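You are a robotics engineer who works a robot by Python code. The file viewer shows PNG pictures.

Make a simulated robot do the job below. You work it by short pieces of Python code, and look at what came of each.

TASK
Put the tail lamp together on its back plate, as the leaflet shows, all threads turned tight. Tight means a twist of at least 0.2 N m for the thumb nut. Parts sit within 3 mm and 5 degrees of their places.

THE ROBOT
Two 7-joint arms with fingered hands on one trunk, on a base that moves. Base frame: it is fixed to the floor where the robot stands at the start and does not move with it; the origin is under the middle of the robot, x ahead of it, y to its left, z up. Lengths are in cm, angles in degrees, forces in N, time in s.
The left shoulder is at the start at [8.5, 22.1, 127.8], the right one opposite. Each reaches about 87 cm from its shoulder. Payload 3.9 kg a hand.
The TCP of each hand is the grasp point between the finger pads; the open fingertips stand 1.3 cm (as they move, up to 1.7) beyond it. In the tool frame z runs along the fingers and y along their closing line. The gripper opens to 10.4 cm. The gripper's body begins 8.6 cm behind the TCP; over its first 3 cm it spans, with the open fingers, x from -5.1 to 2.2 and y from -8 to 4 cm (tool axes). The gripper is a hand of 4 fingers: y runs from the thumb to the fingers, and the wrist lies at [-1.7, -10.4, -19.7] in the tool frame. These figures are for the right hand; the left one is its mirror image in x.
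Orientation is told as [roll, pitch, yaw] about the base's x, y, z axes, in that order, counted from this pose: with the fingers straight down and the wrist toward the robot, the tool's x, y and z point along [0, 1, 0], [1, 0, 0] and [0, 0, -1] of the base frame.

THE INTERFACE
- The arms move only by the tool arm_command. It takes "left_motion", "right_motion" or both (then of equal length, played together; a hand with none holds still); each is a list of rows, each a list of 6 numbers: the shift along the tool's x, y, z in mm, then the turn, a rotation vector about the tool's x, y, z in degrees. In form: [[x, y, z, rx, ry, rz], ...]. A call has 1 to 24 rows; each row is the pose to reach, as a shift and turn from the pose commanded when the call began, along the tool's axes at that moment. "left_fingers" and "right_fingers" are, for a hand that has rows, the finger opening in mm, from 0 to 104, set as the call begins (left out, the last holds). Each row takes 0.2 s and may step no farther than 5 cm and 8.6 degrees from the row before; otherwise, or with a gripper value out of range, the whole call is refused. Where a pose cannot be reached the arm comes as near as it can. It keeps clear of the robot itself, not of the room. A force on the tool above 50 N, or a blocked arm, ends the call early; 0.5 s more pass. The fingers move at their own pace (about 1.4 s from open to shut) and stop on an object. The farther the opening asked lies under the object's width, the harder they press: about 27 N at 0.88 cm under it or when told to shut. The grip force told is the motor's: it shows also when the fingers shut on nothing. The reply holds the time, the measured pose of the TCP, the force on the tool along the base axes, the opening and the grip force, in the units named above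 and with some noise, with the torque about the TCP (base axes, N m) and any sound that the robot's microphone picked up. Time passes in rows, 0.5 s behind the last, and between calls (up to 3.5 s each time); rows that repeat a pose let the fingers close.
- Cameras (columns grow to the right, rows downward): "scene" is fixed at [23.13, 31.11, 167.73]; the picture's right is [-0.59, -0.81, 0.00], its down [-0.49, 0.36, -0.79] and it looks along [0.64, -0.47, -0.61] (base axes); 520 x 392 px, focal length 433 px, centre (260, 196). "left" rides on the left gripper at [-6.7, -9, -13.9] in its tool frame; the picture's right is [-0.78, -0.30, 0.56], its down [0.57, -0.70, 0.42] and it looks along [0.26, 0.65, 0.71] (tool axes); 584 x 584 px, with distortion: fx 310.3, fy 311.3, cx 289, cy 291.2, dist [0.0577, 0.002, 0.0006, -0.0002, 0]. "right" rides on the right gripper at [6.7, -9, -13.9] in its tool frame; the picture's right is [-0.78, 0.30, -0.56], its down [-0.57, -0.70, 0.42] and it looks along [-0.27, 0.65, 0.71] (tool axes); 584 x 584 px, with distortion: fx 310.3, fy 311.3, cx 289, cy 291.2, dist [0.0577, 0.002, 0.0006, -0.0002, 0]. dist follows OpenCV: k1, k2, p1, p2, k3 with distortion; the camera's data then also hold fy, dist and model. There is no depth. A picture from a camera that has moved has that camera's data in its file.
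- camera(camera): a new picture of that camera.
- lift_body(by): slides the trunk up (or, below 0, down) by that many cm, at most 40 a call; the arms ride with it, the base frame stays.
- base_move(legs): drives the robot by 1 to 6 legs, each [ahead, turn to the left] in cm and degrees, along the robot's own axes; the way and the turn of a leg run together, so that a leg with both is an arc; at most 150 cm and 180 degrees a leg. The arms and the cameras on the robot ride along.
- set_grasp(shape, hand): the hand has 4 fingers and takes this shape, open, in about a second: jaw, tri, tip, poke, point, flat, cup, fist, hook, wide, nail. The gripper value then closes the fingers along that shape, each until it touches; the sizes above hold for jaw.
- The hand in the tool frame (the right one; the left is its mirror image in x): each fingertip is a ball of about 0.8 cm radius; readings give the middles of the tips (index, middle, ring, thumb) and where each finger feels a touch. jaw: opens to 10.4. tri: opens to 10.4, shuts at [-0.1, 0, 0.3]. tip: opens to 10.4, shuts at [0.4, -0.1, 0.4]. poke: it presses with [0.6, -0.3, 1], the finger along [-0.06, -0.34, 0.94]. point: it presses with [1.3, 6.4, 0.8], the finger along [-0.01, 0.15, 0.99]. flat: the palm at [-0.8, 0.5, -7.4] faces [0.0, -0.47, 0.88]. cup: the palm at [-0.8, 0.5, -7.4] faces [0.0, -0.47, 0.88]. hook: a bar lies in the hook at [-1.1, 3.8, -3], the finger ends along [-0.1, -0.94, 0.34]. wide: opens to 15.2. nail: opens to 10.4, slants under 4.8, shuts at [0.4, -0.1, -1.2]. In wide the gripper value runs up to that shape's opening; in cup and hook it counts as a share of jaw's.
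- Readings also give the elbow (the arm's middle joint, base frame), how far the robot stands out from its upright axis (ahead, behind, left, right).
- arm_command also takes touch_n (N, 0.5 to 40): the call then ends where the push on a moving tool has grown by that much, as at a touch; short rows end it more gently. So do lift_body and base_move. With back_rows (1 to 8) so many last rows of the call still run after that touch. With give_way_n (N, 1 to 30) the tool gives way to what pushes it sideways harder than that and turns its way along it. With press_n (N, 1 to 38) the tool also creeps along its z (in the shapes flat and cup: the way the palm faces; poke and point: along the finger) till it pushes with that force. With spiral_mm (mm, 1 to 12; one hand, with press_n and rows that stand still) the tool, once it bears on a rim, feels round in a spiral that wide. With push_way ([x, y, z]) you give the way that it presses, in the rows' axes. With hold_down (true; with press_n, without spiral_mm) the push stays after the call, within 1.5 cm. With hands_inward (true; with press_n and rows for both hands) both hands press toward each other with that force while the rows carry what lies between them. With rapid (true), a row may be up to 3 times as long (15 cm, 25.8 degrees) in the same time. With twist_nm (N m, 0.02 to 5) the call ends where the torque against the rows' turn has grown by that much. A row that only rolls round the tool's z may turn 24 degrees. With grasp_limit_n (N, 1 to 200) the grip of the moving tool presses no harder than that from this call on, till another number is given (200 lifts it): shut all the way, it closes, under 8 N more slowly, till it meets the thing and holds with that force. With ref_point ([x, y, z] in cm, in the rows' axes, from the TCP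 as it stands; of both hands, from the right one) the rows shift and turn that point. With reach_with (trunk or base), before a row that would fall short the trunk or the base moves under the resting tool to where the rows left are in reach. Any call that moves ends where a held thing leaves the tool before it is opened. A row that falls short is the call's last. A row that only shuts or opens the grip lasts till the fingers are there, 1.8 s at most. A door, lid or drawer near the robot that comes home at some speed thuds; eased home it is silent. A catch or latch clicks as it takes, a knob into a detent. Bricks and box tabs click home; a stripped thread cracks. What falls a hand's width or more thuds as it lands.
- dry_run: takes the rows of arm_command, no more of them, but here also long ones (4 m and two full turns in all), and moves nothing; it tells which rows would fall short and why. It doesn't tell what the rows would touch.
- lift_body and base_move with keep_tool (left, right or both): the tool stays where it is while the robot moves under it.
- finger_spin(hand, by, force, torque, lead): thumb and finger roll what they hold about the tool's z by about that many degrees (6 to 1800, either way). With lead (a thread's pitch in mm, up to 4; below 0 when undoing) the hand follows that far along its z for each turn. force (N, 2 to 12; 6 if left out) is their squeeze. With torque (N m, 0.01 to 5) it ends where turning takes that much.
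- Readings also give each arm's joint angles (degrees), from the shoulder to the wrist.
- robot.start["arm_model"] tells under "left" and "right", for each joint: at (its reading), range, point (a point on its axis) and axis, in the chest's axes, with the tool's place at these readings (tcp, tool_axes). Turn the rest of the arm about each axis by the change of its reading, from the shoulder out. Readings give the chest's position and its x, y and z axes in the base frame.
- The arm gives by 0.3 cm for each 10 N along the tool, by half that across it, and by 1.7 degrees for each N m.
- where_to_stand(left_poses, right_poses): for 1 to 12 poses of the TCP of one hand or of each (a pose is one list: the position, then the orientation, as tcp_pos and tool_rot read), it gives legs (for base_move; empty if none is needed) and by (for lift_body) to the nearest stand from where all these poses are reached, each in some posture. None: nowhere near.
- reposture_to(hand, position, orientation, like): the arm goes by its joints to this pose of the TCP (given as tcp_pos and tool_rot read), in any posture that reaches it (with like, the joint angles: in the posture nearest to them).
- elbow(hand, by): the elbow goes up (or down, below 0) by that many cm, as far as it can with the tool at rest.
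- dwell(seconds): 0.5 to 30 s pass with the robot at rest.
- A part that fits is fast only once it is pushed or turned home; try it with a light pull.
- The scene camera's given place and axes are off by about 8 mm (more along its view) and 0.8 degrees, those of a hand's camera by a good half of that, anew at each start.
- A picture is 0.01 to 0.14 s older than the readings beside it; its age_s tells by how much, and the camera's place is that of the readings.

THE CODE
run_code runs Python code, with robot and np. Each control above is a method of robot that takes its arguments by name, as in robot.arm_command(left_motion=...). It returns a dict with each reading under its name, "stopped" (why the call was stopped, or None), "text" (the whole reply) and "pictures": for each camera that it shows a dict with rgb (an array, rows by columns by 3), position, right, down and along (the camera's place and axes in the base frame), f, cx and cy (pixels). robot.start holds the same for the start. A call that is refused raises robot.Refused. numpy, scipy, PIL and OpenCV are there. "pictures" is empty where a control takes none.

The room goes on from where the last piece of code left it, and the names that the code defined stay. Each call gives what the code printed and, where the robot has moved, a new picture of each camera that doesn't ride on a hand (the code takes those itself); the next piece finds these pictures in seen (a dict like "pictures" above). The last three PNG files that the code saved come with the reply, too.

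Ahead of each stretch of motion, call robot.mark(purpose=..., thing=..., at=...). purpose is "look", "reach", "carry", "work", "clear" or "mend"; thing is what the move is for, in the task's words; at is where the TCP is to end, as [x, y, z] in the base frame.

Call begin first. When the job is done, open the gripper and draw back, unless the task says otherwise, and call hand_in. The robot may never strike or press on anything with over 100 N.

Request:
begin()

```text
The code runs in /workdir/runs/start0.
clock: 0.0
left_tcp_pos: [56.65, 21.77, 117.26]
left_tool_rot: [0.1, 0.0, -0.1]
left_wrist_force: [-1.0, 0.1, 0.1]
left_ft_torque: [-0.02, 0.01, 0.03]
left_finger_gap: 10.37
left_gripper_force: 0.1
left_shape: jaw
left_fingertips: [[-1.19, 5.88, 0.34], [1.02, 6.03, 0.34], [3.6, 6.03, 0.01], [-0.02, -6.0, 0.06]]
left_joint angles: [45.9, 72.6, -30.2, 126.3, 60.3, -85.6, 56.7]
left_elbow: [22.88, 47.09, 124.44]
right_tcp_pos: [46.75, -26.21, 123.1]
right_tool_rot: [0.0, 0.0, -0.1]
right_wrist_force: [-0.5, -1.1, 0.7]
right_ft_torque: [-0.05, 0.0, 0.0]
right_finger_gap: 10.35
right_gripper_force: 0.0
right_shape: jaw
right_fingertips: [[1.08, 5.84, 0.36], [-1.16, 6.06, 0.4], [-3.47, 5.9, -0.03], [0.02, -5.97, 0.13]]
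right_joint angles: [24.5, 92.9, 5.6, 119.1, -94.0, 83.4, -143.5]
right_elbow: [13.1, -50.85, 130.95]
trunk travel left (down, up): [-72.5, 21.5]
robot x, y, heading: [-0.17, 0.09, -0.1]
stands out: [64.3, 23.5, 54.5, 57.3]
chest position: [0.04, 0.05, 127.21]
chest axes: [[1.0, 0.0, -0.0002], [0.0, 1.0, 0.0], [0.0002, 0.0, 1.0]]
at 0 s; pictures: scene
```

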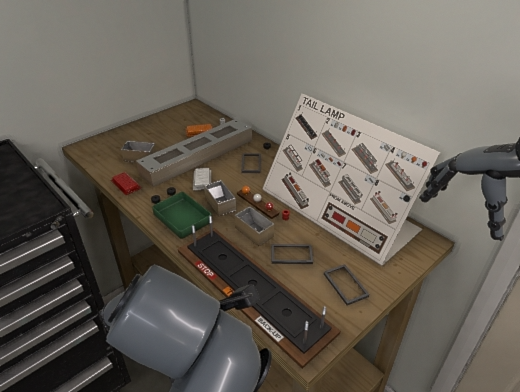

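```python
from PIL import Image
import cv2, json
print(robot.start.keys())
for k,v in robot.start.items():
    if k not in('pictures','text'): print(k,v)
P={}
for c in ['scene','left','right']:
    r=robot.camera(camera=c)
    p=r['pictures'][c]; P[c]=p
    print(c,{k:v for k,v in p.items() if k!='rgb'})
    im=Image.fromarray(p['rgb'])
    if c=='scene': im=im.resize((1560,1176),Image.LANCZOS)
    im.save(f'{c}.png')
```

```text
dict_keys(['stopped', 'text', 'clock', 'left_tcp_pos', 'left_tool_rot', 'left_wrist_force', 'left_ft_torque', 'left_finger_gap', 'left_gripper_force', 'left_shape', 'left_fingertips', 'left_joint angles', 'left_elbow', 'right_tcp_pos', 'right_tool_rot', 'right_wrist_force', 'right_ft_torque', 'right_finger_gap', 'right_gripper_force', 'right_shape', 'right_fingertips', 'right_joint angles', 'right_elbow', 'trunk travel left (down, up)', 'robot x, y, heading', 'stands out', 'chest position', 'chest axes', 'pictures', 'arm_model'])
stopped None
clock 0.0
left_tcp_pos [56.65, 21.77, 117.26]
left_tool_rot [0.1, 0.0, -0.1]
left_wrist_force [-1.0, 0.1, 0.1]
left_ft_torque [-0.02, 0.01, 0.03]
left_finger_gap 10.37
left_gripper_force 0.1
left_shape jaw
left_fingertips [[-1.19, 5.88, 0.34], [1.02, 6.03, 0.34], [3.6, 6.03, 0.01], [-0.02, -6.0, 0.06]]
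left_joint angles [45.9, 72.6, -30.2, 126.3, 60.3, -85.6, 56.7]
left_elbow [22.88, 47.09, 124.44]
right_tcp_pos [46.75, -26.21, 123.1]
right_tool_rot [0.0, 0.0, -0.1]
right_wrist_force [-0.5, -1.1, 0.7]
right_ft_torque [-0.05, 0.0, 0.0]
right_finger_gap 10.35
right_gripper_force 0.0
right_shape jaw
right_fingertips [[1.08, 5.84, 0.36], [-1.16, 6.06, 0.4], [-3.47, 5.9, -0.03], [0.02, -5.97, 0.13]]
right_joint angles [24.5, 92.9, 5.6, 119.1, -94.0, 83.4, -143.5]
right_elbow [13.1, -50.85, 130.95]
trunk travel left (down, up) [-72.5, 21.5]
robot x, y, heading [-0.17, 0.09, -0.1]
stands out [64.3, 23.5, 54.5, 57.3]
chest position [0.04, 0.05, 127.21]
chest axes [[1.0, 0.0, -0.0002], [0.0, 1.0, 0.0], [0.0002, 0.0, 1.0]]
arm_model {'left': {'at': [45.86, 72.57, -30.16, 126.3, 60.27, -85.59, 56.75], 'range': [[-66.0, 170.0], [-23.0, 147.0], [-147.0, 147.0], [2.0, 144.0], [-164.0, 164.0], [-115.0, 115.0], [-172.0, 172.0]], 'point': [[6.98, 15.36, 0.01], [8.45, 22.12, 0.6], [11.99, 29.96, -0.57], [22.92, 47.13, -2.6], [30.75, 39.55, 0.41], [46.06, 23.61, 9.72], [49.37, 23.61, 5.33]], 'axis': [[0.0, -0.9553, -0.2955], [0.6963, -0.212, 0.6857], [-0.4077, -0.9031, 0.1348], [0.1608, -0.2163, -0.963], [-0.4829, 0.8337, -0.2679], [-0.6677, -0.5485, -0.5033], [-0.6019, 0.0001, 0.7986]], 'slides': [False, False, False, False, False, False, False], 'tcp': [56.5, 21.93, -9.93], 'tool_axes': [[-0.0001, 1.0, -0.0002], [1.0, 0.0001, 0.0001], [0.0001, -0.0002, -1.0]]}, 'right': {'at': [24.47, 92.87, 5.62, 119.09, -94.04, 83.35, -143.46], 'range': [[-66.0, 170.0], [-23.0, 147.0], [-147.0, 147.0], [2.0, 144.0], [-164.0, 164.0], [-115.0, 115.0], [-172.0, 172.0]], 'point': [[6.98, -15.35, 0.01], [7.83, -22.25, 0.19], [8.72, -30.85, 0.8], [13.37, -50.57, 3.69], [22.61, -46.53, 8.81], [36.08, -27.88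, 15.59], [39.39, -27.88, 11.2]], 'axis': [[0.0, -0.9553, 0.2955], [-0.9101, -0.1224, -0.3959], [0.1025, -0.9922, 0.0713], [-0.4887, 0.0122, 0.8723], [0.7073, 0.5909, 0.388], [-0.475, 0.8038, -0.3582], [0.6019, -0.0002, -0.7986]], 'slides': [False, False, False, False, False, False, False], 'tcp': [46.52, -26.21, -4.06], 'tool_axes': [[0.0006, 1.0, 0.0002], [1.0, -0.0006, 0.0001], [0.0001, 0.0002, -1.0]]}}
scene {'position': array([ 23.13,  31.11, 167.73]), 'right': array([-0.5862, -0.8102,  0.    ]), 'down': array([-0.4921,  0.356 , -0.7944]), 'along': array([ 0.6436, -0.4657, -0.6074]), 'f': 432.9, 'cx': 260.0, 'cy': 196.0, 'age_s': 0.049}
left {'position': array([ 47.52,  15.23, 131.33]), 'right': array([-0.2965, -0.7756, -0.5572]), 'down': array([-0.7003,  0.5733, -0.4253]), 'along': array([ 0.6493,  0.2641, -0.7132]), 'f': 310.3, 'cx': 289.0, 'cy': 291.2, 'fy': 311.3, 'dist': array([ 0.0577,  0.002 ,  0.0006, -0.0002,  0.    ]), 'model': 'radial', 'age_s': 0.045}
right {'position': array([ 37.56, -19.51, 137.07]), 'right': array([ 0.2944, -0.776 ,  0.5578]), 'down': array([-0.7011, -0.572 , -0.4257]), 'along': array([ 0.6494, -0.2658, -0.7125]), 'f': 310.3, 'cx': 289.0, 'cy': 291.2, 'fy': 311.3, 'dist': array([ 0.0577,  0.002 ,  0.0006, -0.0002,  0.    ]), 'model': 'radial', 'age_s': 0.029}
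at 0 s; pictures: scene.png, left.png, right.png
```

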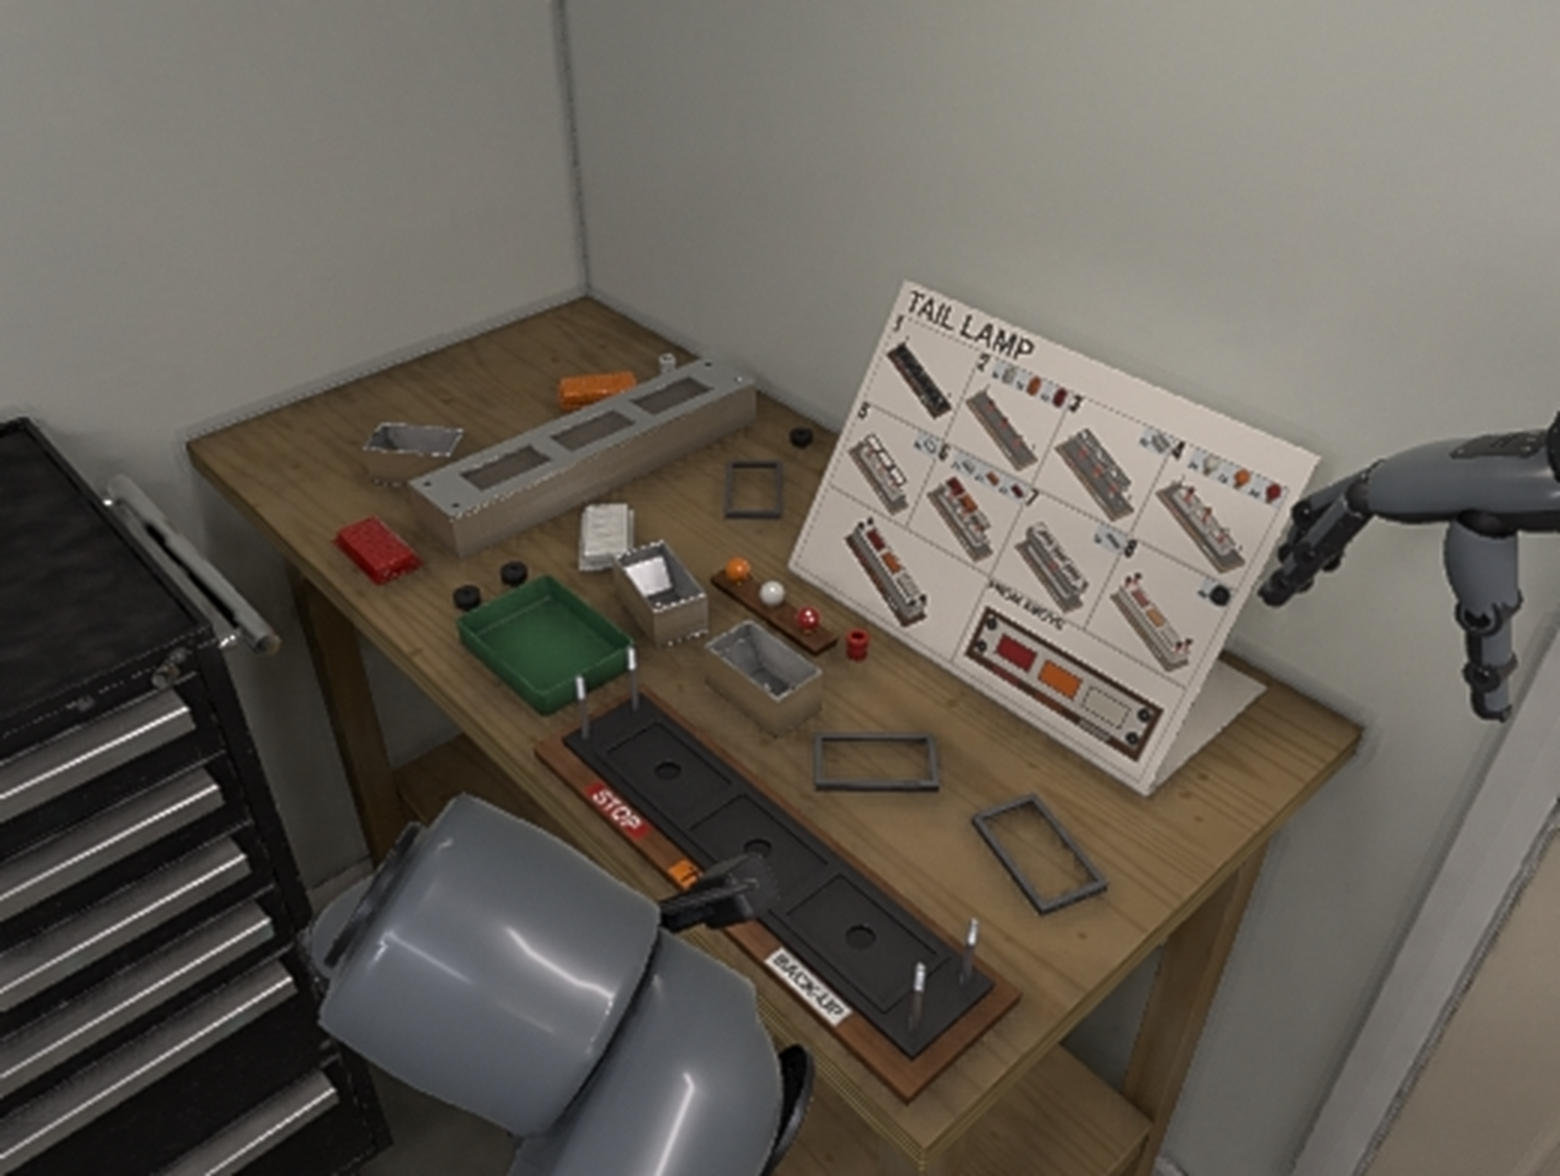

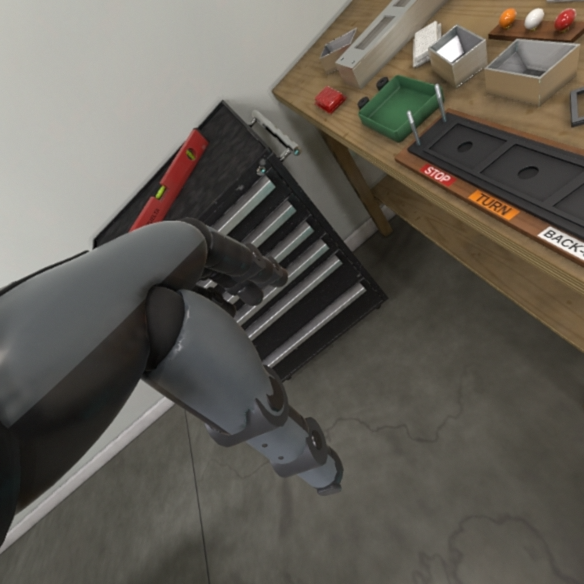

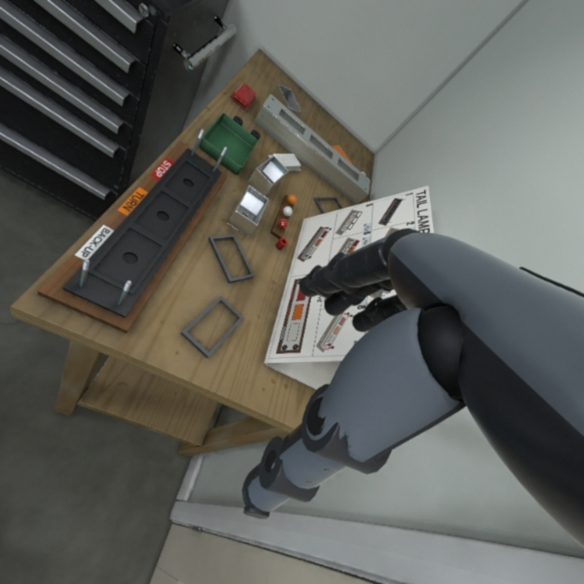

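```python
def avg(c,n=8):
    ims=[]
    for i in range(n):
        p=robot.camera(camera=c)['pictures'][c]; ims.append(p['rgb'].astype(float))
    q=dict(p); q['rgb']=np.clip(np.mean(ims,0)+.5,0,255).astype(np.uint8); return q
S0=avg('scene',12); L0=avg('left',6); R0=avg('right',6)
def crop(p,x0,y0,x1,y1,s,name):
    a=p['rgb'] if isinstance(p,dict) else p
    im=Image.fromarray(a).crop((x0,y0,x1,y1)).resize((int((x1-x0)*s),int((y1-y0)*s)),Image.BICUBIC); im.save(name); return im
src=np.float32([[301.7,93.3],[439.5,152],[383,264.5],[263,188.5]])
dst=np.float32([[0,0],[1500,0],[1500,1100],[0,1100]])
H=cv2.getPerspectiveTransform(src,dst)
Image.fromarray(cv2.warpPerspective(S0['rgb'],H,(1500,1100),flags=cv2.INTER_CUBIC)).save('leaf.png')
crop(S0,100,100,310,260,7,'a.png')
crop(R0,170,40,450,380,4,'b.png')
print(robot.camera(camera='scene')['text'])
```

```text
taken
at 0 s; pictures: leaf.png, a.png, b.png
```

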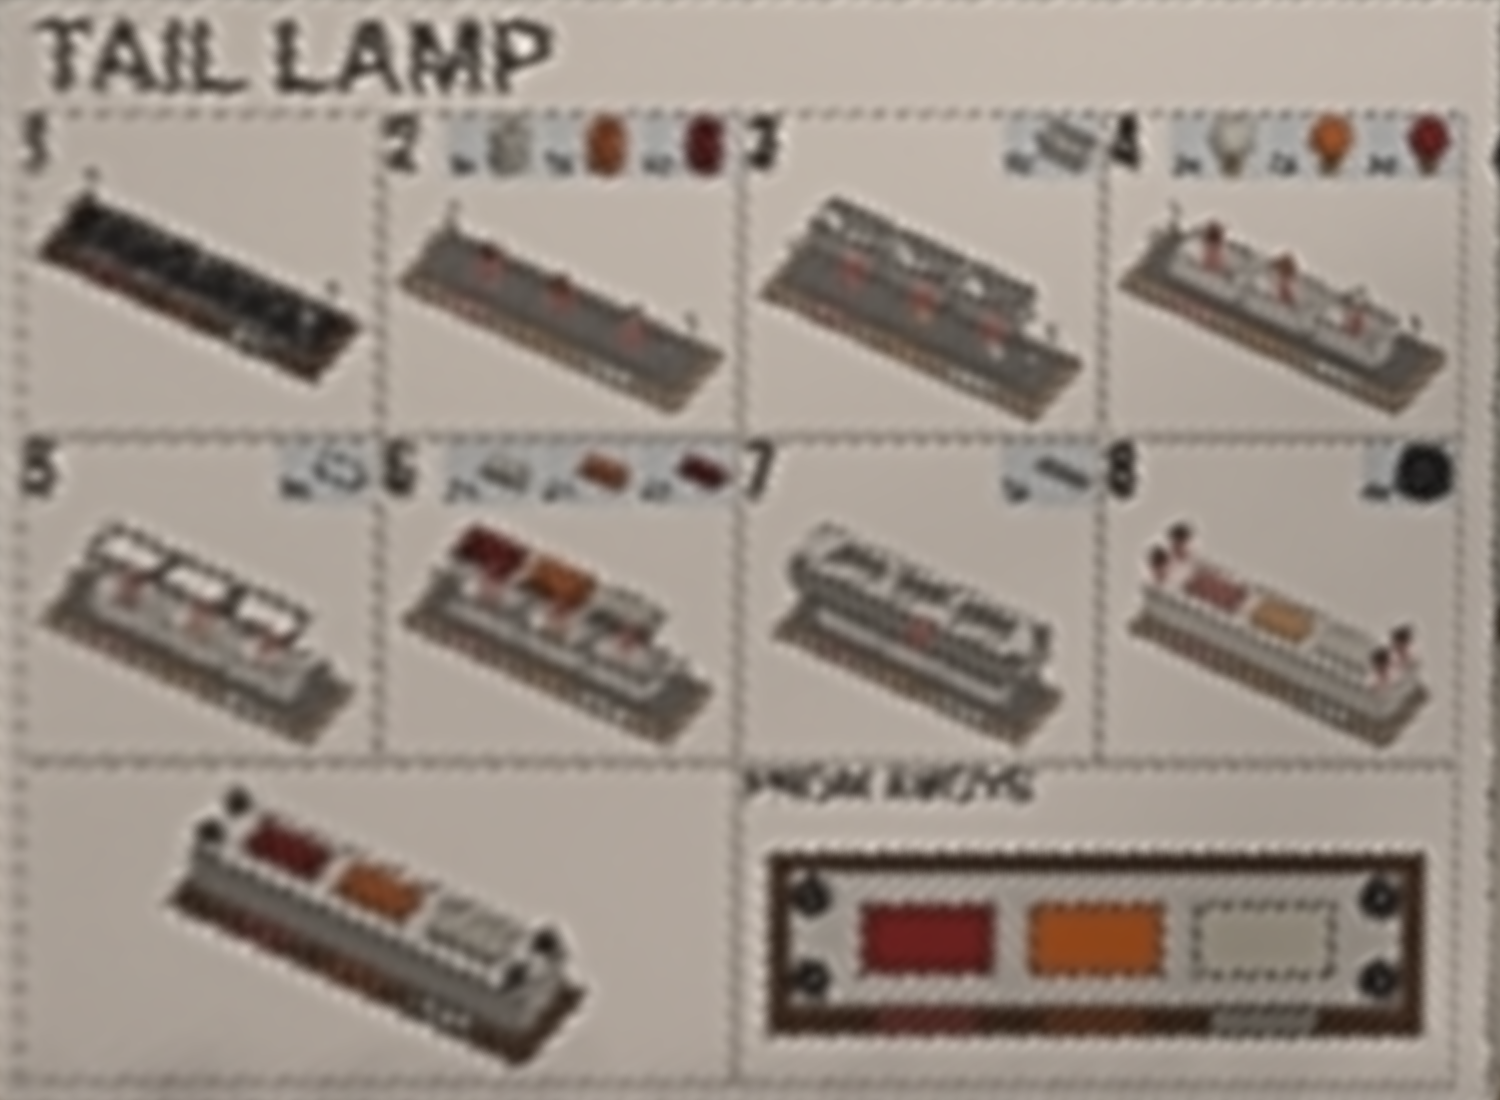

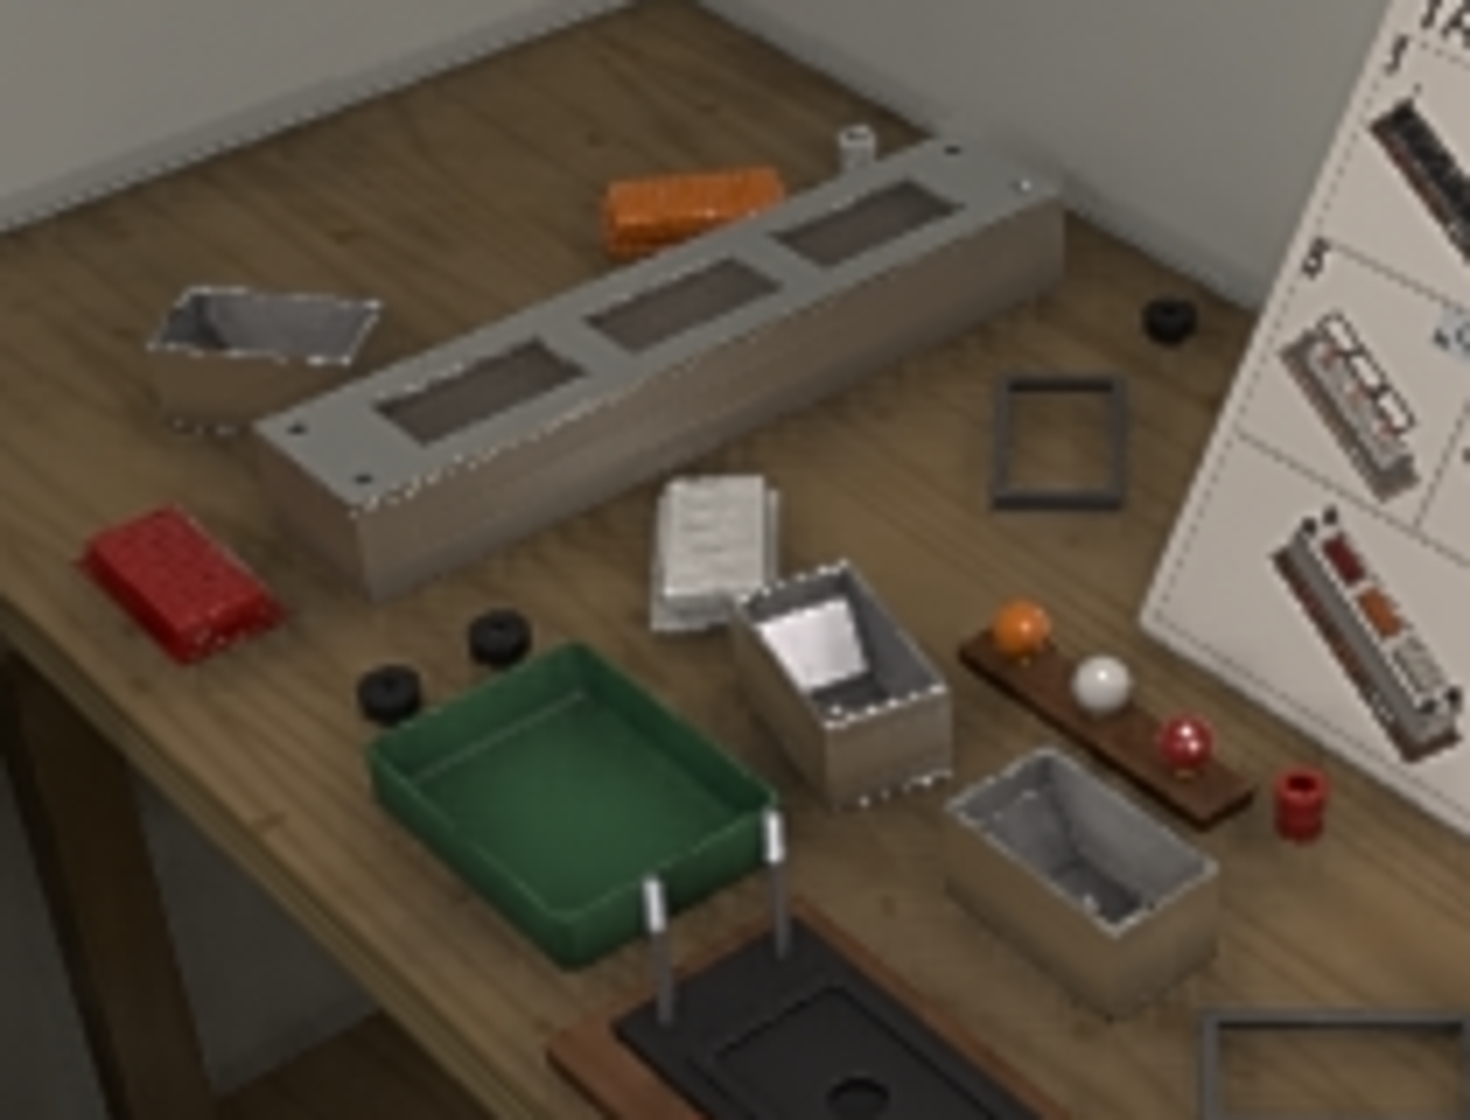

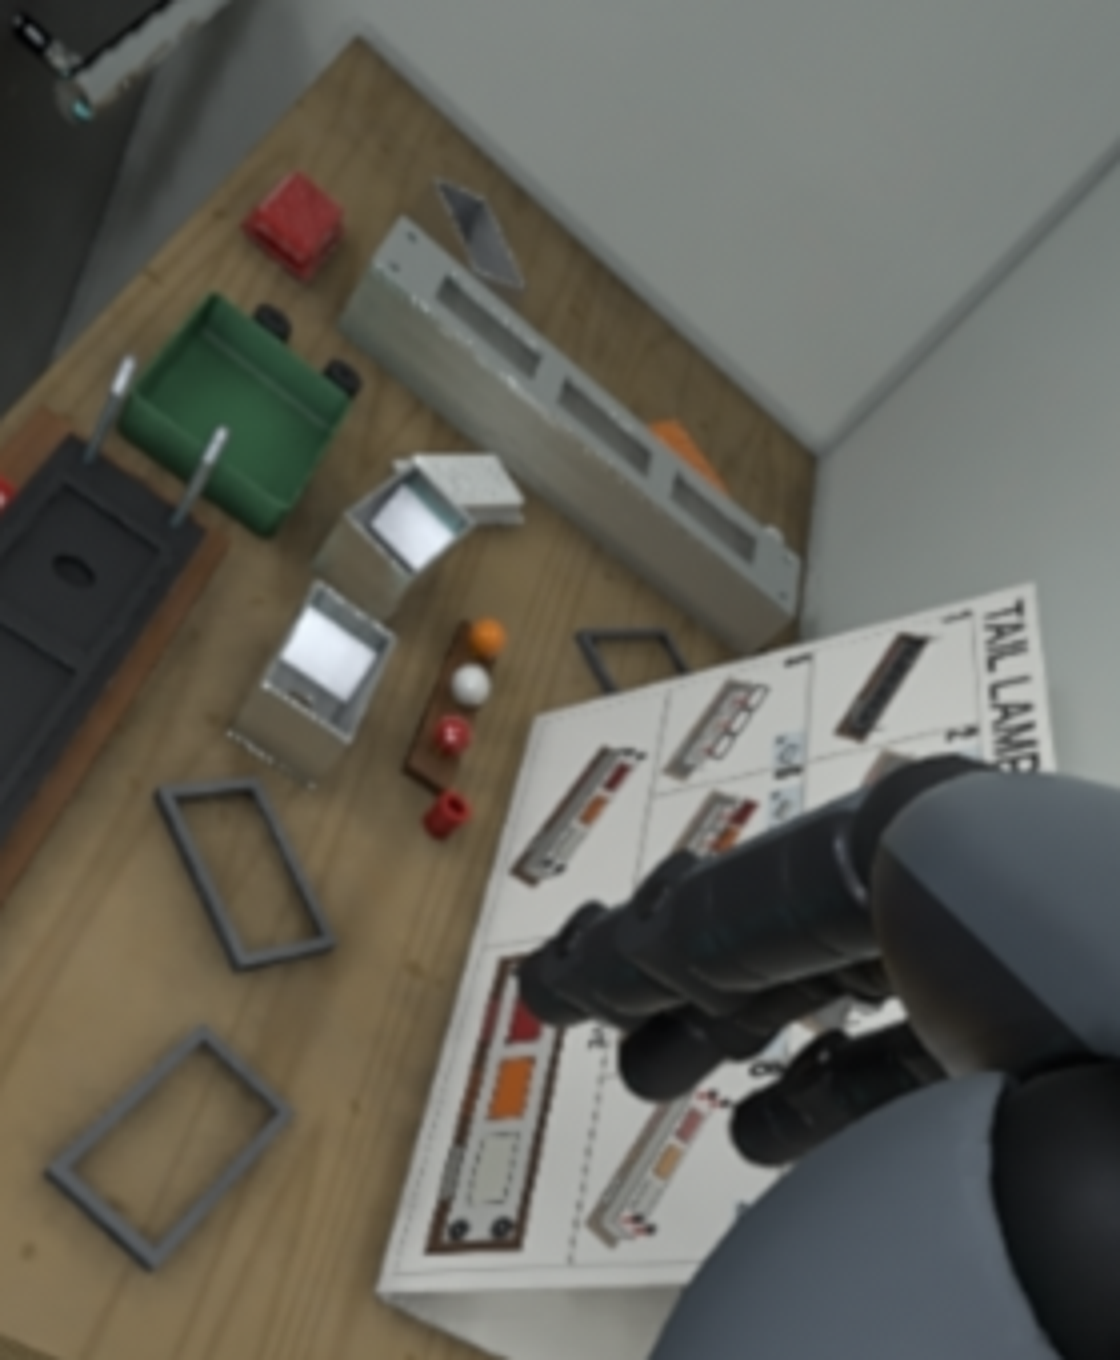

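```python
import time
from scipy.spatial.transform import Rotation as Rot
from scipy.optimize import least_squares
np.set_printoptions(precision=2,suppress=True,linewidth=150)
def Kd(p):
    K=np.array([[p['f'],0,p['cx']],[0,p.get('fy',p['f']),p['cy']],[0,0,1.]]); return K,np.array(p.get('dist',np.zeros(5)),float)
def Rc(p):
    M=np.array([p['right'],p['down'],p['along']],float); U,_,V=np.linalg.svd(M); return U@V
def ray(p,uv):
    K,d=Kd(p); n=cv2.undistortPoints(np.array(uv,float).reshape(-1,1,2),K,d).reshape(-1,2)
    v=np.c_[n,np.ones(len(n))]@Rc(p); v/=np.linalg.norm(v,axis=1)[:,None]
    return v[0] if np.ndim(uv)==1 else v
def proj(p,X):
    K,d=Kd(p); Xc=(np.array(X,float).reshape(-1,3)-p['position'])@Rc(p).T
    u=cv2.projectPoints(Xc.reshape(-1,1,3),np.zeros(3),np.zeros(3),K,d)[0].reshape(-1,2)
    return u[0] if np.ndim(X)==1 else u
def onz(p,uv,z):
    v=ray(p,uv); t=(z-p['position'][2])/v[...,2]; return p['position']+v*np.asarray(t)[...,None]
def tri(obs):
    A=np.zeros((3,3));b=np.zeros(3)
    for p,uv in obs:
        v=ray(p,uv);M=np.eye(3)-np.outer(v,v);A+=M;b+=M@p['position']
    X=np.linalg.solve(A,b); return X,[np.round(proj(p,X)-uv,1).tolist() for p,uv in obs]
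crop(S0,165,200,365,380,7,'a.png')
crop(R0,0,110,260,370,5,'b.png')
crop(L0,300,0,584,260,5,'c.png')
```

```text
at 0 s; pictures: a.png, b.png, c.png
```

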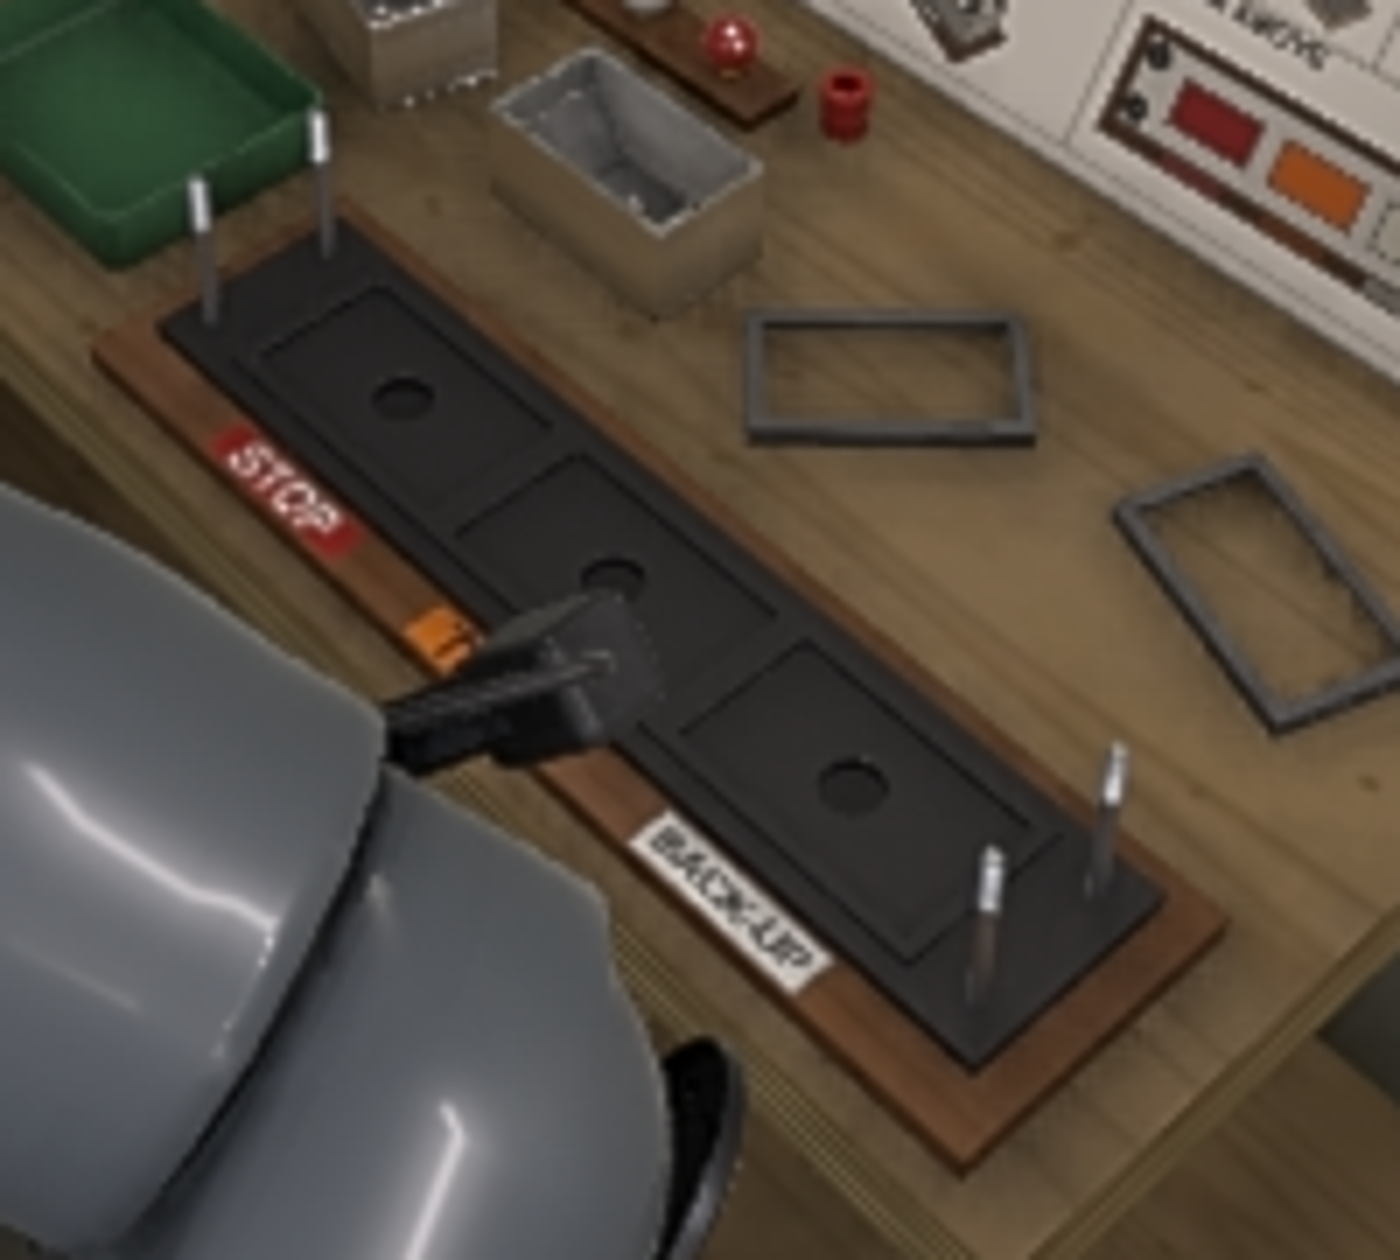

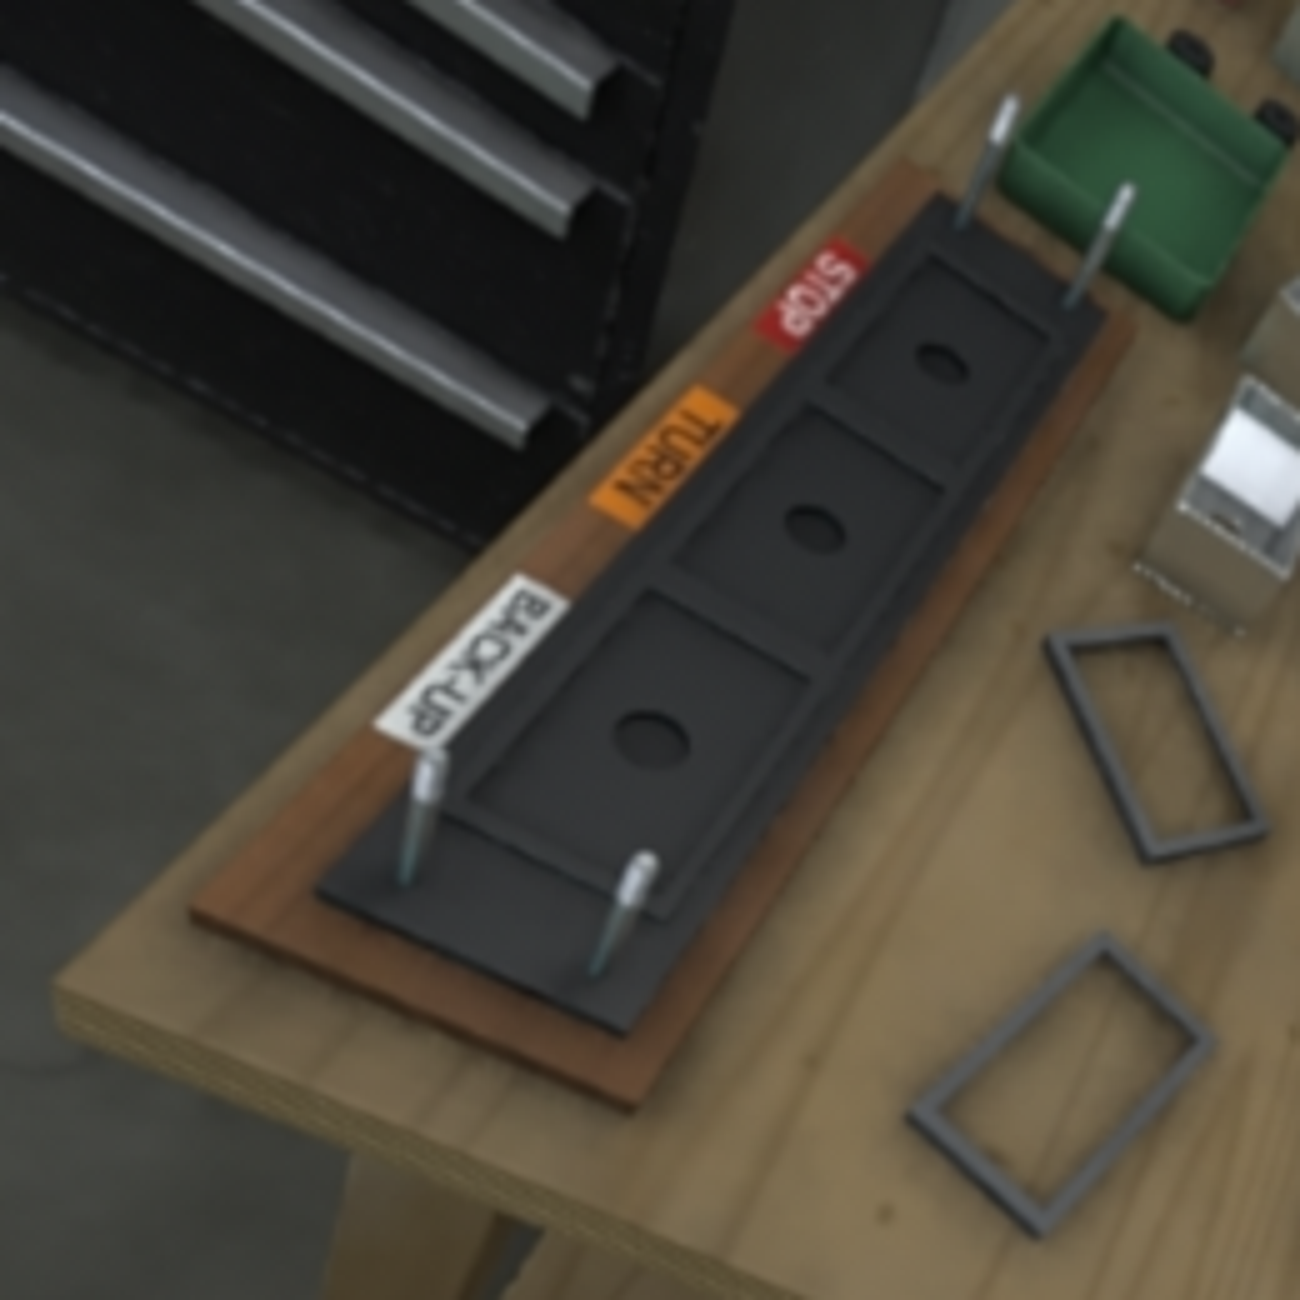

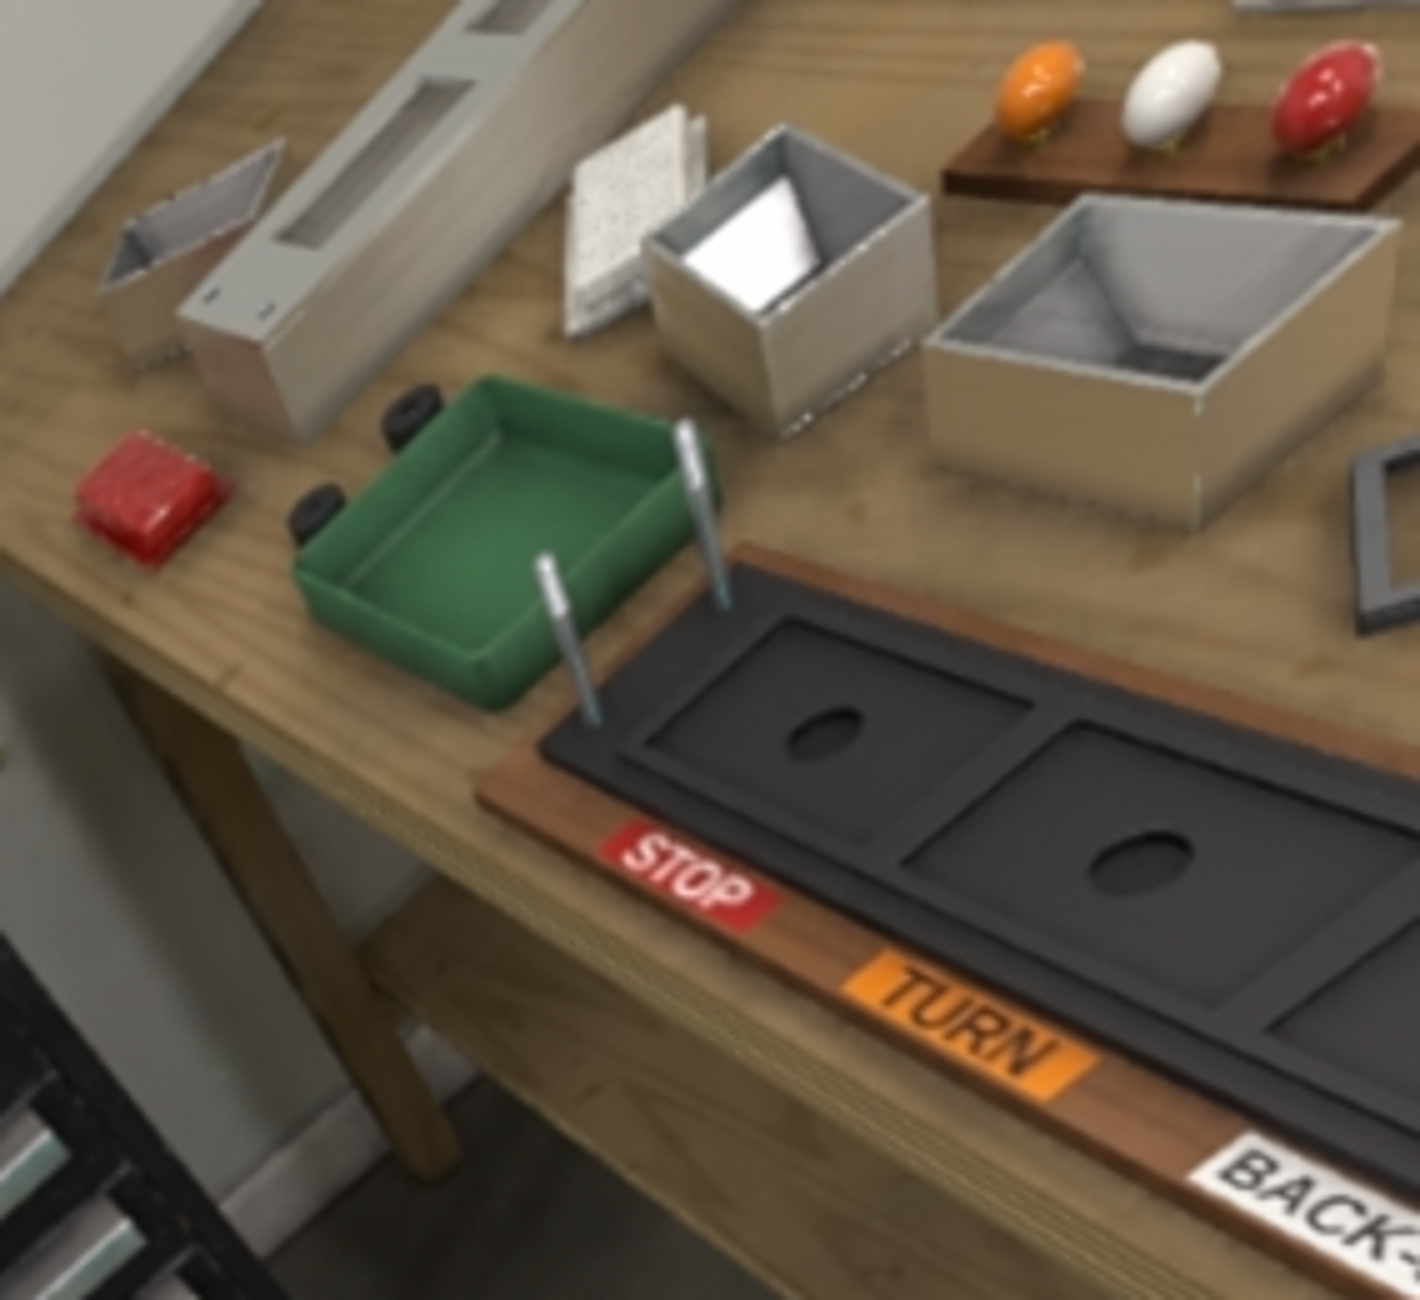

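```python
def cp(x0,y0,s): return lambda X,Y: np.array([x0+X/s-.5,y0+Y/s-.5])
sa=cp(165,200,7); rb=cp(0,110,5); lc=cp(300,0,5); sa1=cp(100,100,7); rb1=cp(170,40,4); s3=cp(0,0,3)
C0={
'studA':[(S0,sa(197,180)),(R0,rb(1012,98)),(L0,lc(545,555))],
'studB':[(S0,sa(317,112)),(R0,rb(1128,186)),(L0,lc(685,422))],
'studC':[(S0,sa(993,850)),(R0,rb(433,760))],
'studD':[(S0,sa(1118,746)),(R0,rb(645,857))],
'h1':[(S0,sa(403,398)),(R0,rb(942,364)),(L0,lc(826,733))],
'h2':[(S0,sa(612,577)),(R0,rb(815,529)),(L0,lc(1141,862))],
'h3':[(S0,sa(853,786)),(R0,rb(652,739))],
'bo':[(S0,sa1(1021,626)),(R0,rb1(486,637)),(L0,lc(1040,90))],
'bw':[(S0,sa1(1101,685)),(R0,rb1(470,684)),(L0,lc(1172,93))],
'br':[(S0,sa1(1185,742)),(R0,rb1(451,734)),(L0,lc(1327,97))],
'tNR':[(S0,s3(922,1148)),(R0,rb(57,985))],
'tNL':[(S0,s3(188,443)),(R0,rb1(358,36)),(L0,np.array([273,90.]))],
'tFL':[(S0,s3(586,297)),(R0,rb1(818,457))],
'bNR':[(S0,sa(962,1160)),(R0,rb(190,908))],
'bFR':[(S0,sa(1227,918)),(R0,rb(635,1100))],
'bNL':[(S0,sa(93,345)),(L0,lc(475,785))],
'sockR':[(S0,sa1(1301,783)),(R0,rb1(455,803))],
'hH1':[(S0,sa1(297,429)),(R0,rb1(411,237)),(L0,lc(211,296))],
'hH2':[(S0,sa1(362,478)),(R0,rb1(394,266)),(L0,lc(266,312))],
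'hH3':[(S0,sa1(952,150)),(R0,rb1(783,565))],
'hH4':[(S0,sa1(1025,184)),(R0,rb1(783,595))],
'nut1':[(S0,sa1(390,684)),(R0,rb1(274,320)),(L0,lc(316,508))],
'nut2':[(S0,sa1(499,628)),(R0,rb1(344,374)),(L0,lc(410,407))],
'leafTL':[(S0,np.array([301.7,93.3])),(R0,rb1(1033,584))],
'leafBL':[(S0,sa1(1140,620)),(R0,rb1(536,717))],
'leafBR':[(S0,s3(1146,792)),(R0,rb1(378,1292))],
}
for k,o in C0.items(): print(k,*tri(o))
```

```text
studA [99.64 -3.78 94.14] [[2.2, 3.8], [2.3, -0.7], [-4.4, -1.4]]
studB [100.26  -9.27  94.16] [[2.4, 3.9], [2.3, -0.7], [-5.1, -1.4]]
studC [60.22 -7.79 94.94] [[2.7, 4.2], [5.1, -5.9]]
studD [ 60.88 -13.11  95.07] [[2.4, 3.7], [4.2, -5.2]]
h1 [91.8  -7.4  86.99] [[2.7, 4.4], [1.9, -1.1], [-4.8, -2.7]]
h2 [79.84 -8.5  87.43] [[3.3, 5.0], [1.7, -2.0], [-5.7, -4.0]]
h3 [68.67 -9.67 87.57] [[2.0, 3.6], [3.6, -4.1]]
bo [111.92 -28.62  87.07] [[2.8, 4.2], [1.9, -0.5], [-7.0, -1.9]]
bw [106.49 -29.12  87.13] [[3.0, 3.8], [1.6, -0.6], [-7.5, -1.5]]
br [100.89 -29.52  87.36] [[3.3, 4.1], [1.6, -0.8], [-8.3, -1.8]]
tNR [53.98 -3.47 85.7 ] [[3.3, 4.0], [5.2, -6.3]]
tNL [178.91   9.05  82.93] [[1.6, 3.0], [1.9, 0.8], [-3.4, -0.7]]
tFL [191.57 -53.44  81.53] [[-0.2, 1.2], [1.2, -0.5]]
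bNR [56.84 -4.45 86.98] [[2.9, 3.9], [4.7, -5.7]]
bFR [ 58.2  -16.34  87.11] [[2.9, 3.6], [3.7, -5.5]]
bNL [114.74  -4.02  74.64] [[-0.7, 0.9], [0.6, -1.5]]
sockR [ 97.64 -32.13  86.47] [[0.5, 3.0], [2.8, -2.2]]
hH1 [142.61  -7.98  89.48] [[1.6, 3.2], [2.1, 0.1], [-3.6, -0.7]]
hH2 [136.76  -8.6   89.63] [[1.6, 3.3], [2.0, 0.2], [-3.7, -1.1]]
hH3 [151.27 -49.64  87.79] [[-0.4, 2.4], [2.5, -1.2]]
hH4 [144.15 -49.74  88.88] [[-0.4, 2.1], [2.2, -1.0]]
nut1 [126.61  -4.63  85.68] [[1.6, 3.8], [2.1, -0.1], [-3.6, -1.6]]
nut2 [127.45 -10.4   85.77] [[1.8, 3.6], [2.1, -0.2], [-3.8, -1.3]]
leafTL [116.35 -51.98 112.01] [[-0.3, 0.8], [1.2, -0.3]]
leafBL [113.45 -35.24  84.12] [[0.1, 2.8], [2.6, -1.8]]
leafBR [ 66.77 -39.7   85.97] [[2.8, 3.9], [3.3, -5.4]]
at 0 s; pictures: none, as the robot has not moved
```

```python
def adj(p,q):
    # q: dpos (cam axes, cm), drot (cam axes, deg)
    R=Rc(p); o=dict(p); o['position']=p['position']+q[:3]@R
    R2=Rot.from_rotvec(np.radians(q[3:])).as_matrix().T@R
    o['right'],o['down'],o['along']=R2; return o
S0['cam']='scene';L0['cam']='left';R0['cam']='right'
ci={'scene':0,'left':1,'right':2}
keys=list(C0)
def res(x):
    Q=x[:18].reshape(3,6); X=x[18:].reshape(-1,3); r=[]
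    A={id(p):adj(p,Q[ci[p['cam']]]) for p in (S0,L0,R0)}
    for i,k in enumerate(keys):
        for p,uv in C0[k]: r+=list((proj(A[id(p)],X[i])-uv)/0.4)
    r+=list(Q[0,:3]/.6)+list(Q[0,3:]/.6)+list(Q[1:,:3].ravel()/.35)+list(Q[1:,3:].ravel()/.4)
    D=dict(zip(keys,X))
    for g in [('studA','studB','studC','studD'),('h1','h2','h3'),('bo','bw','br'),('tNR','tNL','tFL'),('bNR','bFR','bNL'),('hH1','hH2','hH3','hH4')]:
        z=np.array([D[k][2] for k in g]); r+=list((z-z.mean())/.1)
    return np.array(r)
x0=np.r_[np.zeros(18),np.ravel([tri(C0[k])[0] for k in keys])]
s=least_squares(res,x0,loss='soft_l1'); Q=s.x[:18].reshape(3,6); print(Q,s.cost)
D0=dict(zip(keys,s.x[18:].reshape(-1,3)))
for k in keys: print(k,D0[k],[np.round(proj(adj(p,Q[ci[p['cam']]]),D0[k])-uv,1).tolist() for p,uv in C0[k]])
S0c,L0c,R0c=[adj(p,Q[ci[p['cam']]]) for p in (S0,L0,R0)]
crop(S0,0,120,200,392,5,'a.png'); crop(L0,80,70,400,400,4,'b.png'); crop(R0,0,0,260,240,5,'c.png')
```

```text
[[ 0.29 -0.17 -0.25 -0.81  0.62  0.27]
 [ 0.23  0.01  0.21  0.39 -0.03 -0.49]
 [-0.03 -0.18 -0.14  0.16 -0.24  0.1 ]] 18.175596306615258
studA [97.19 -3.55 95.6 ] [[0.1, -0.2], [-0.0, -0.1], [0.0, 0.1]]
studB [97.79 -8.86 95.61] [[-0.0, -0.0], [0.1, -0.1], [0.1, 0.1]]
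studC [58.99 -7.61 95.59] [[0.4, 0.4], [0.1, -0.4]]
studD [ 59.67 -12.84  95.66] [[-0.4, -0.1], [-0.0, 0.2]]
h1 [89.82 -7.09 88.47] [[0.1, -0.1], [-0.1, -0.0], [-0.0, -0.0]]
h2 [78.51 -8.24 88.49] [[0.1, 0.2], [0.1, -0.0], [-0.1, -0.0]]
h3 [67.18 -9.41 88.49] [[-0.2, -0.3], [-0.1, 0.2]]
bo [108.57 -27.38  89.01] [[0.0, 0.5], [0.0, 0.1], [-0.1, -0.2]]
bw [103.48 -27.93  89.01] [[0.1, -0.2], [-0.1, 0.0], [-0.0, -0.0]]
br [ 98.3  -28.44  89.03] [[0.2, -0.0], [-0.0, 0.1], [-0.1, -0.0]]
tNR [52.99 -3.24 86.04] [[0.1, 0.1], [0.0, -0.1]]
tNL [170.74   8.75  86.05] [[0.1, 0.0], [0.0, 0.2], [-0.8, 0.0]]
tFL [177.59 -49.29  86.04] [[0.2, -0.5], [-0.4, -0.0]]
bNR [55.77 -4.24 87.48] [[0.1, -0.1], [-0.1, -0.0]]
bFR [ 57.08 -16.02  87.53] [[-0.4, -0.2], [-0.1, 0.3]]
bNL [99.87  0.26 87.53] [[-0.1, -0.4], [0.2, 0.2]]
sockR [ 93.54 -30.63  89.01] [[-0.0, -0.1], [-0.1, 0.0]]
hH1 [137.19  -7.46  91.82] [[-0.1, 0.0], [0.1, -0.2], [0.2, 0.1]]
hH2 [131.86  -8.07  91.83] [[-0.2, 0.0], [-0.1, 0.0], [0.1, -0.1]]
hH3 [140.99 -45.86  91.8 ] [[0.2, 0.6], [0.4, -0.9]]
hH4 [136.06 -46.71  91.87] [[-0.6, 0.3], [0.3, 0.3]]
nut1 [122.45  -4.29  87.89] [[-0.1, 0.3], [0.0, 0.0], [0.0, -0.1]]
nut2 [123.17  -9.81  88.03] [[-0.2, 0.1], [0.1, -0.1], [0.2, 0.0]]
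leafTL [109.54 -48.56 113.99] [[0.1, -0.5], [-0.3, 0.0]]
leafBL [108.05 -33.39  87.09] [[0.0, 0.1], [0.1, -0.0]]
leafBR [ 64.82 -38.52  87.35] [[0.1, 0.2], [0.1, -0.1]]
at 0 s; pictures: a.png, b.png, c.png
```

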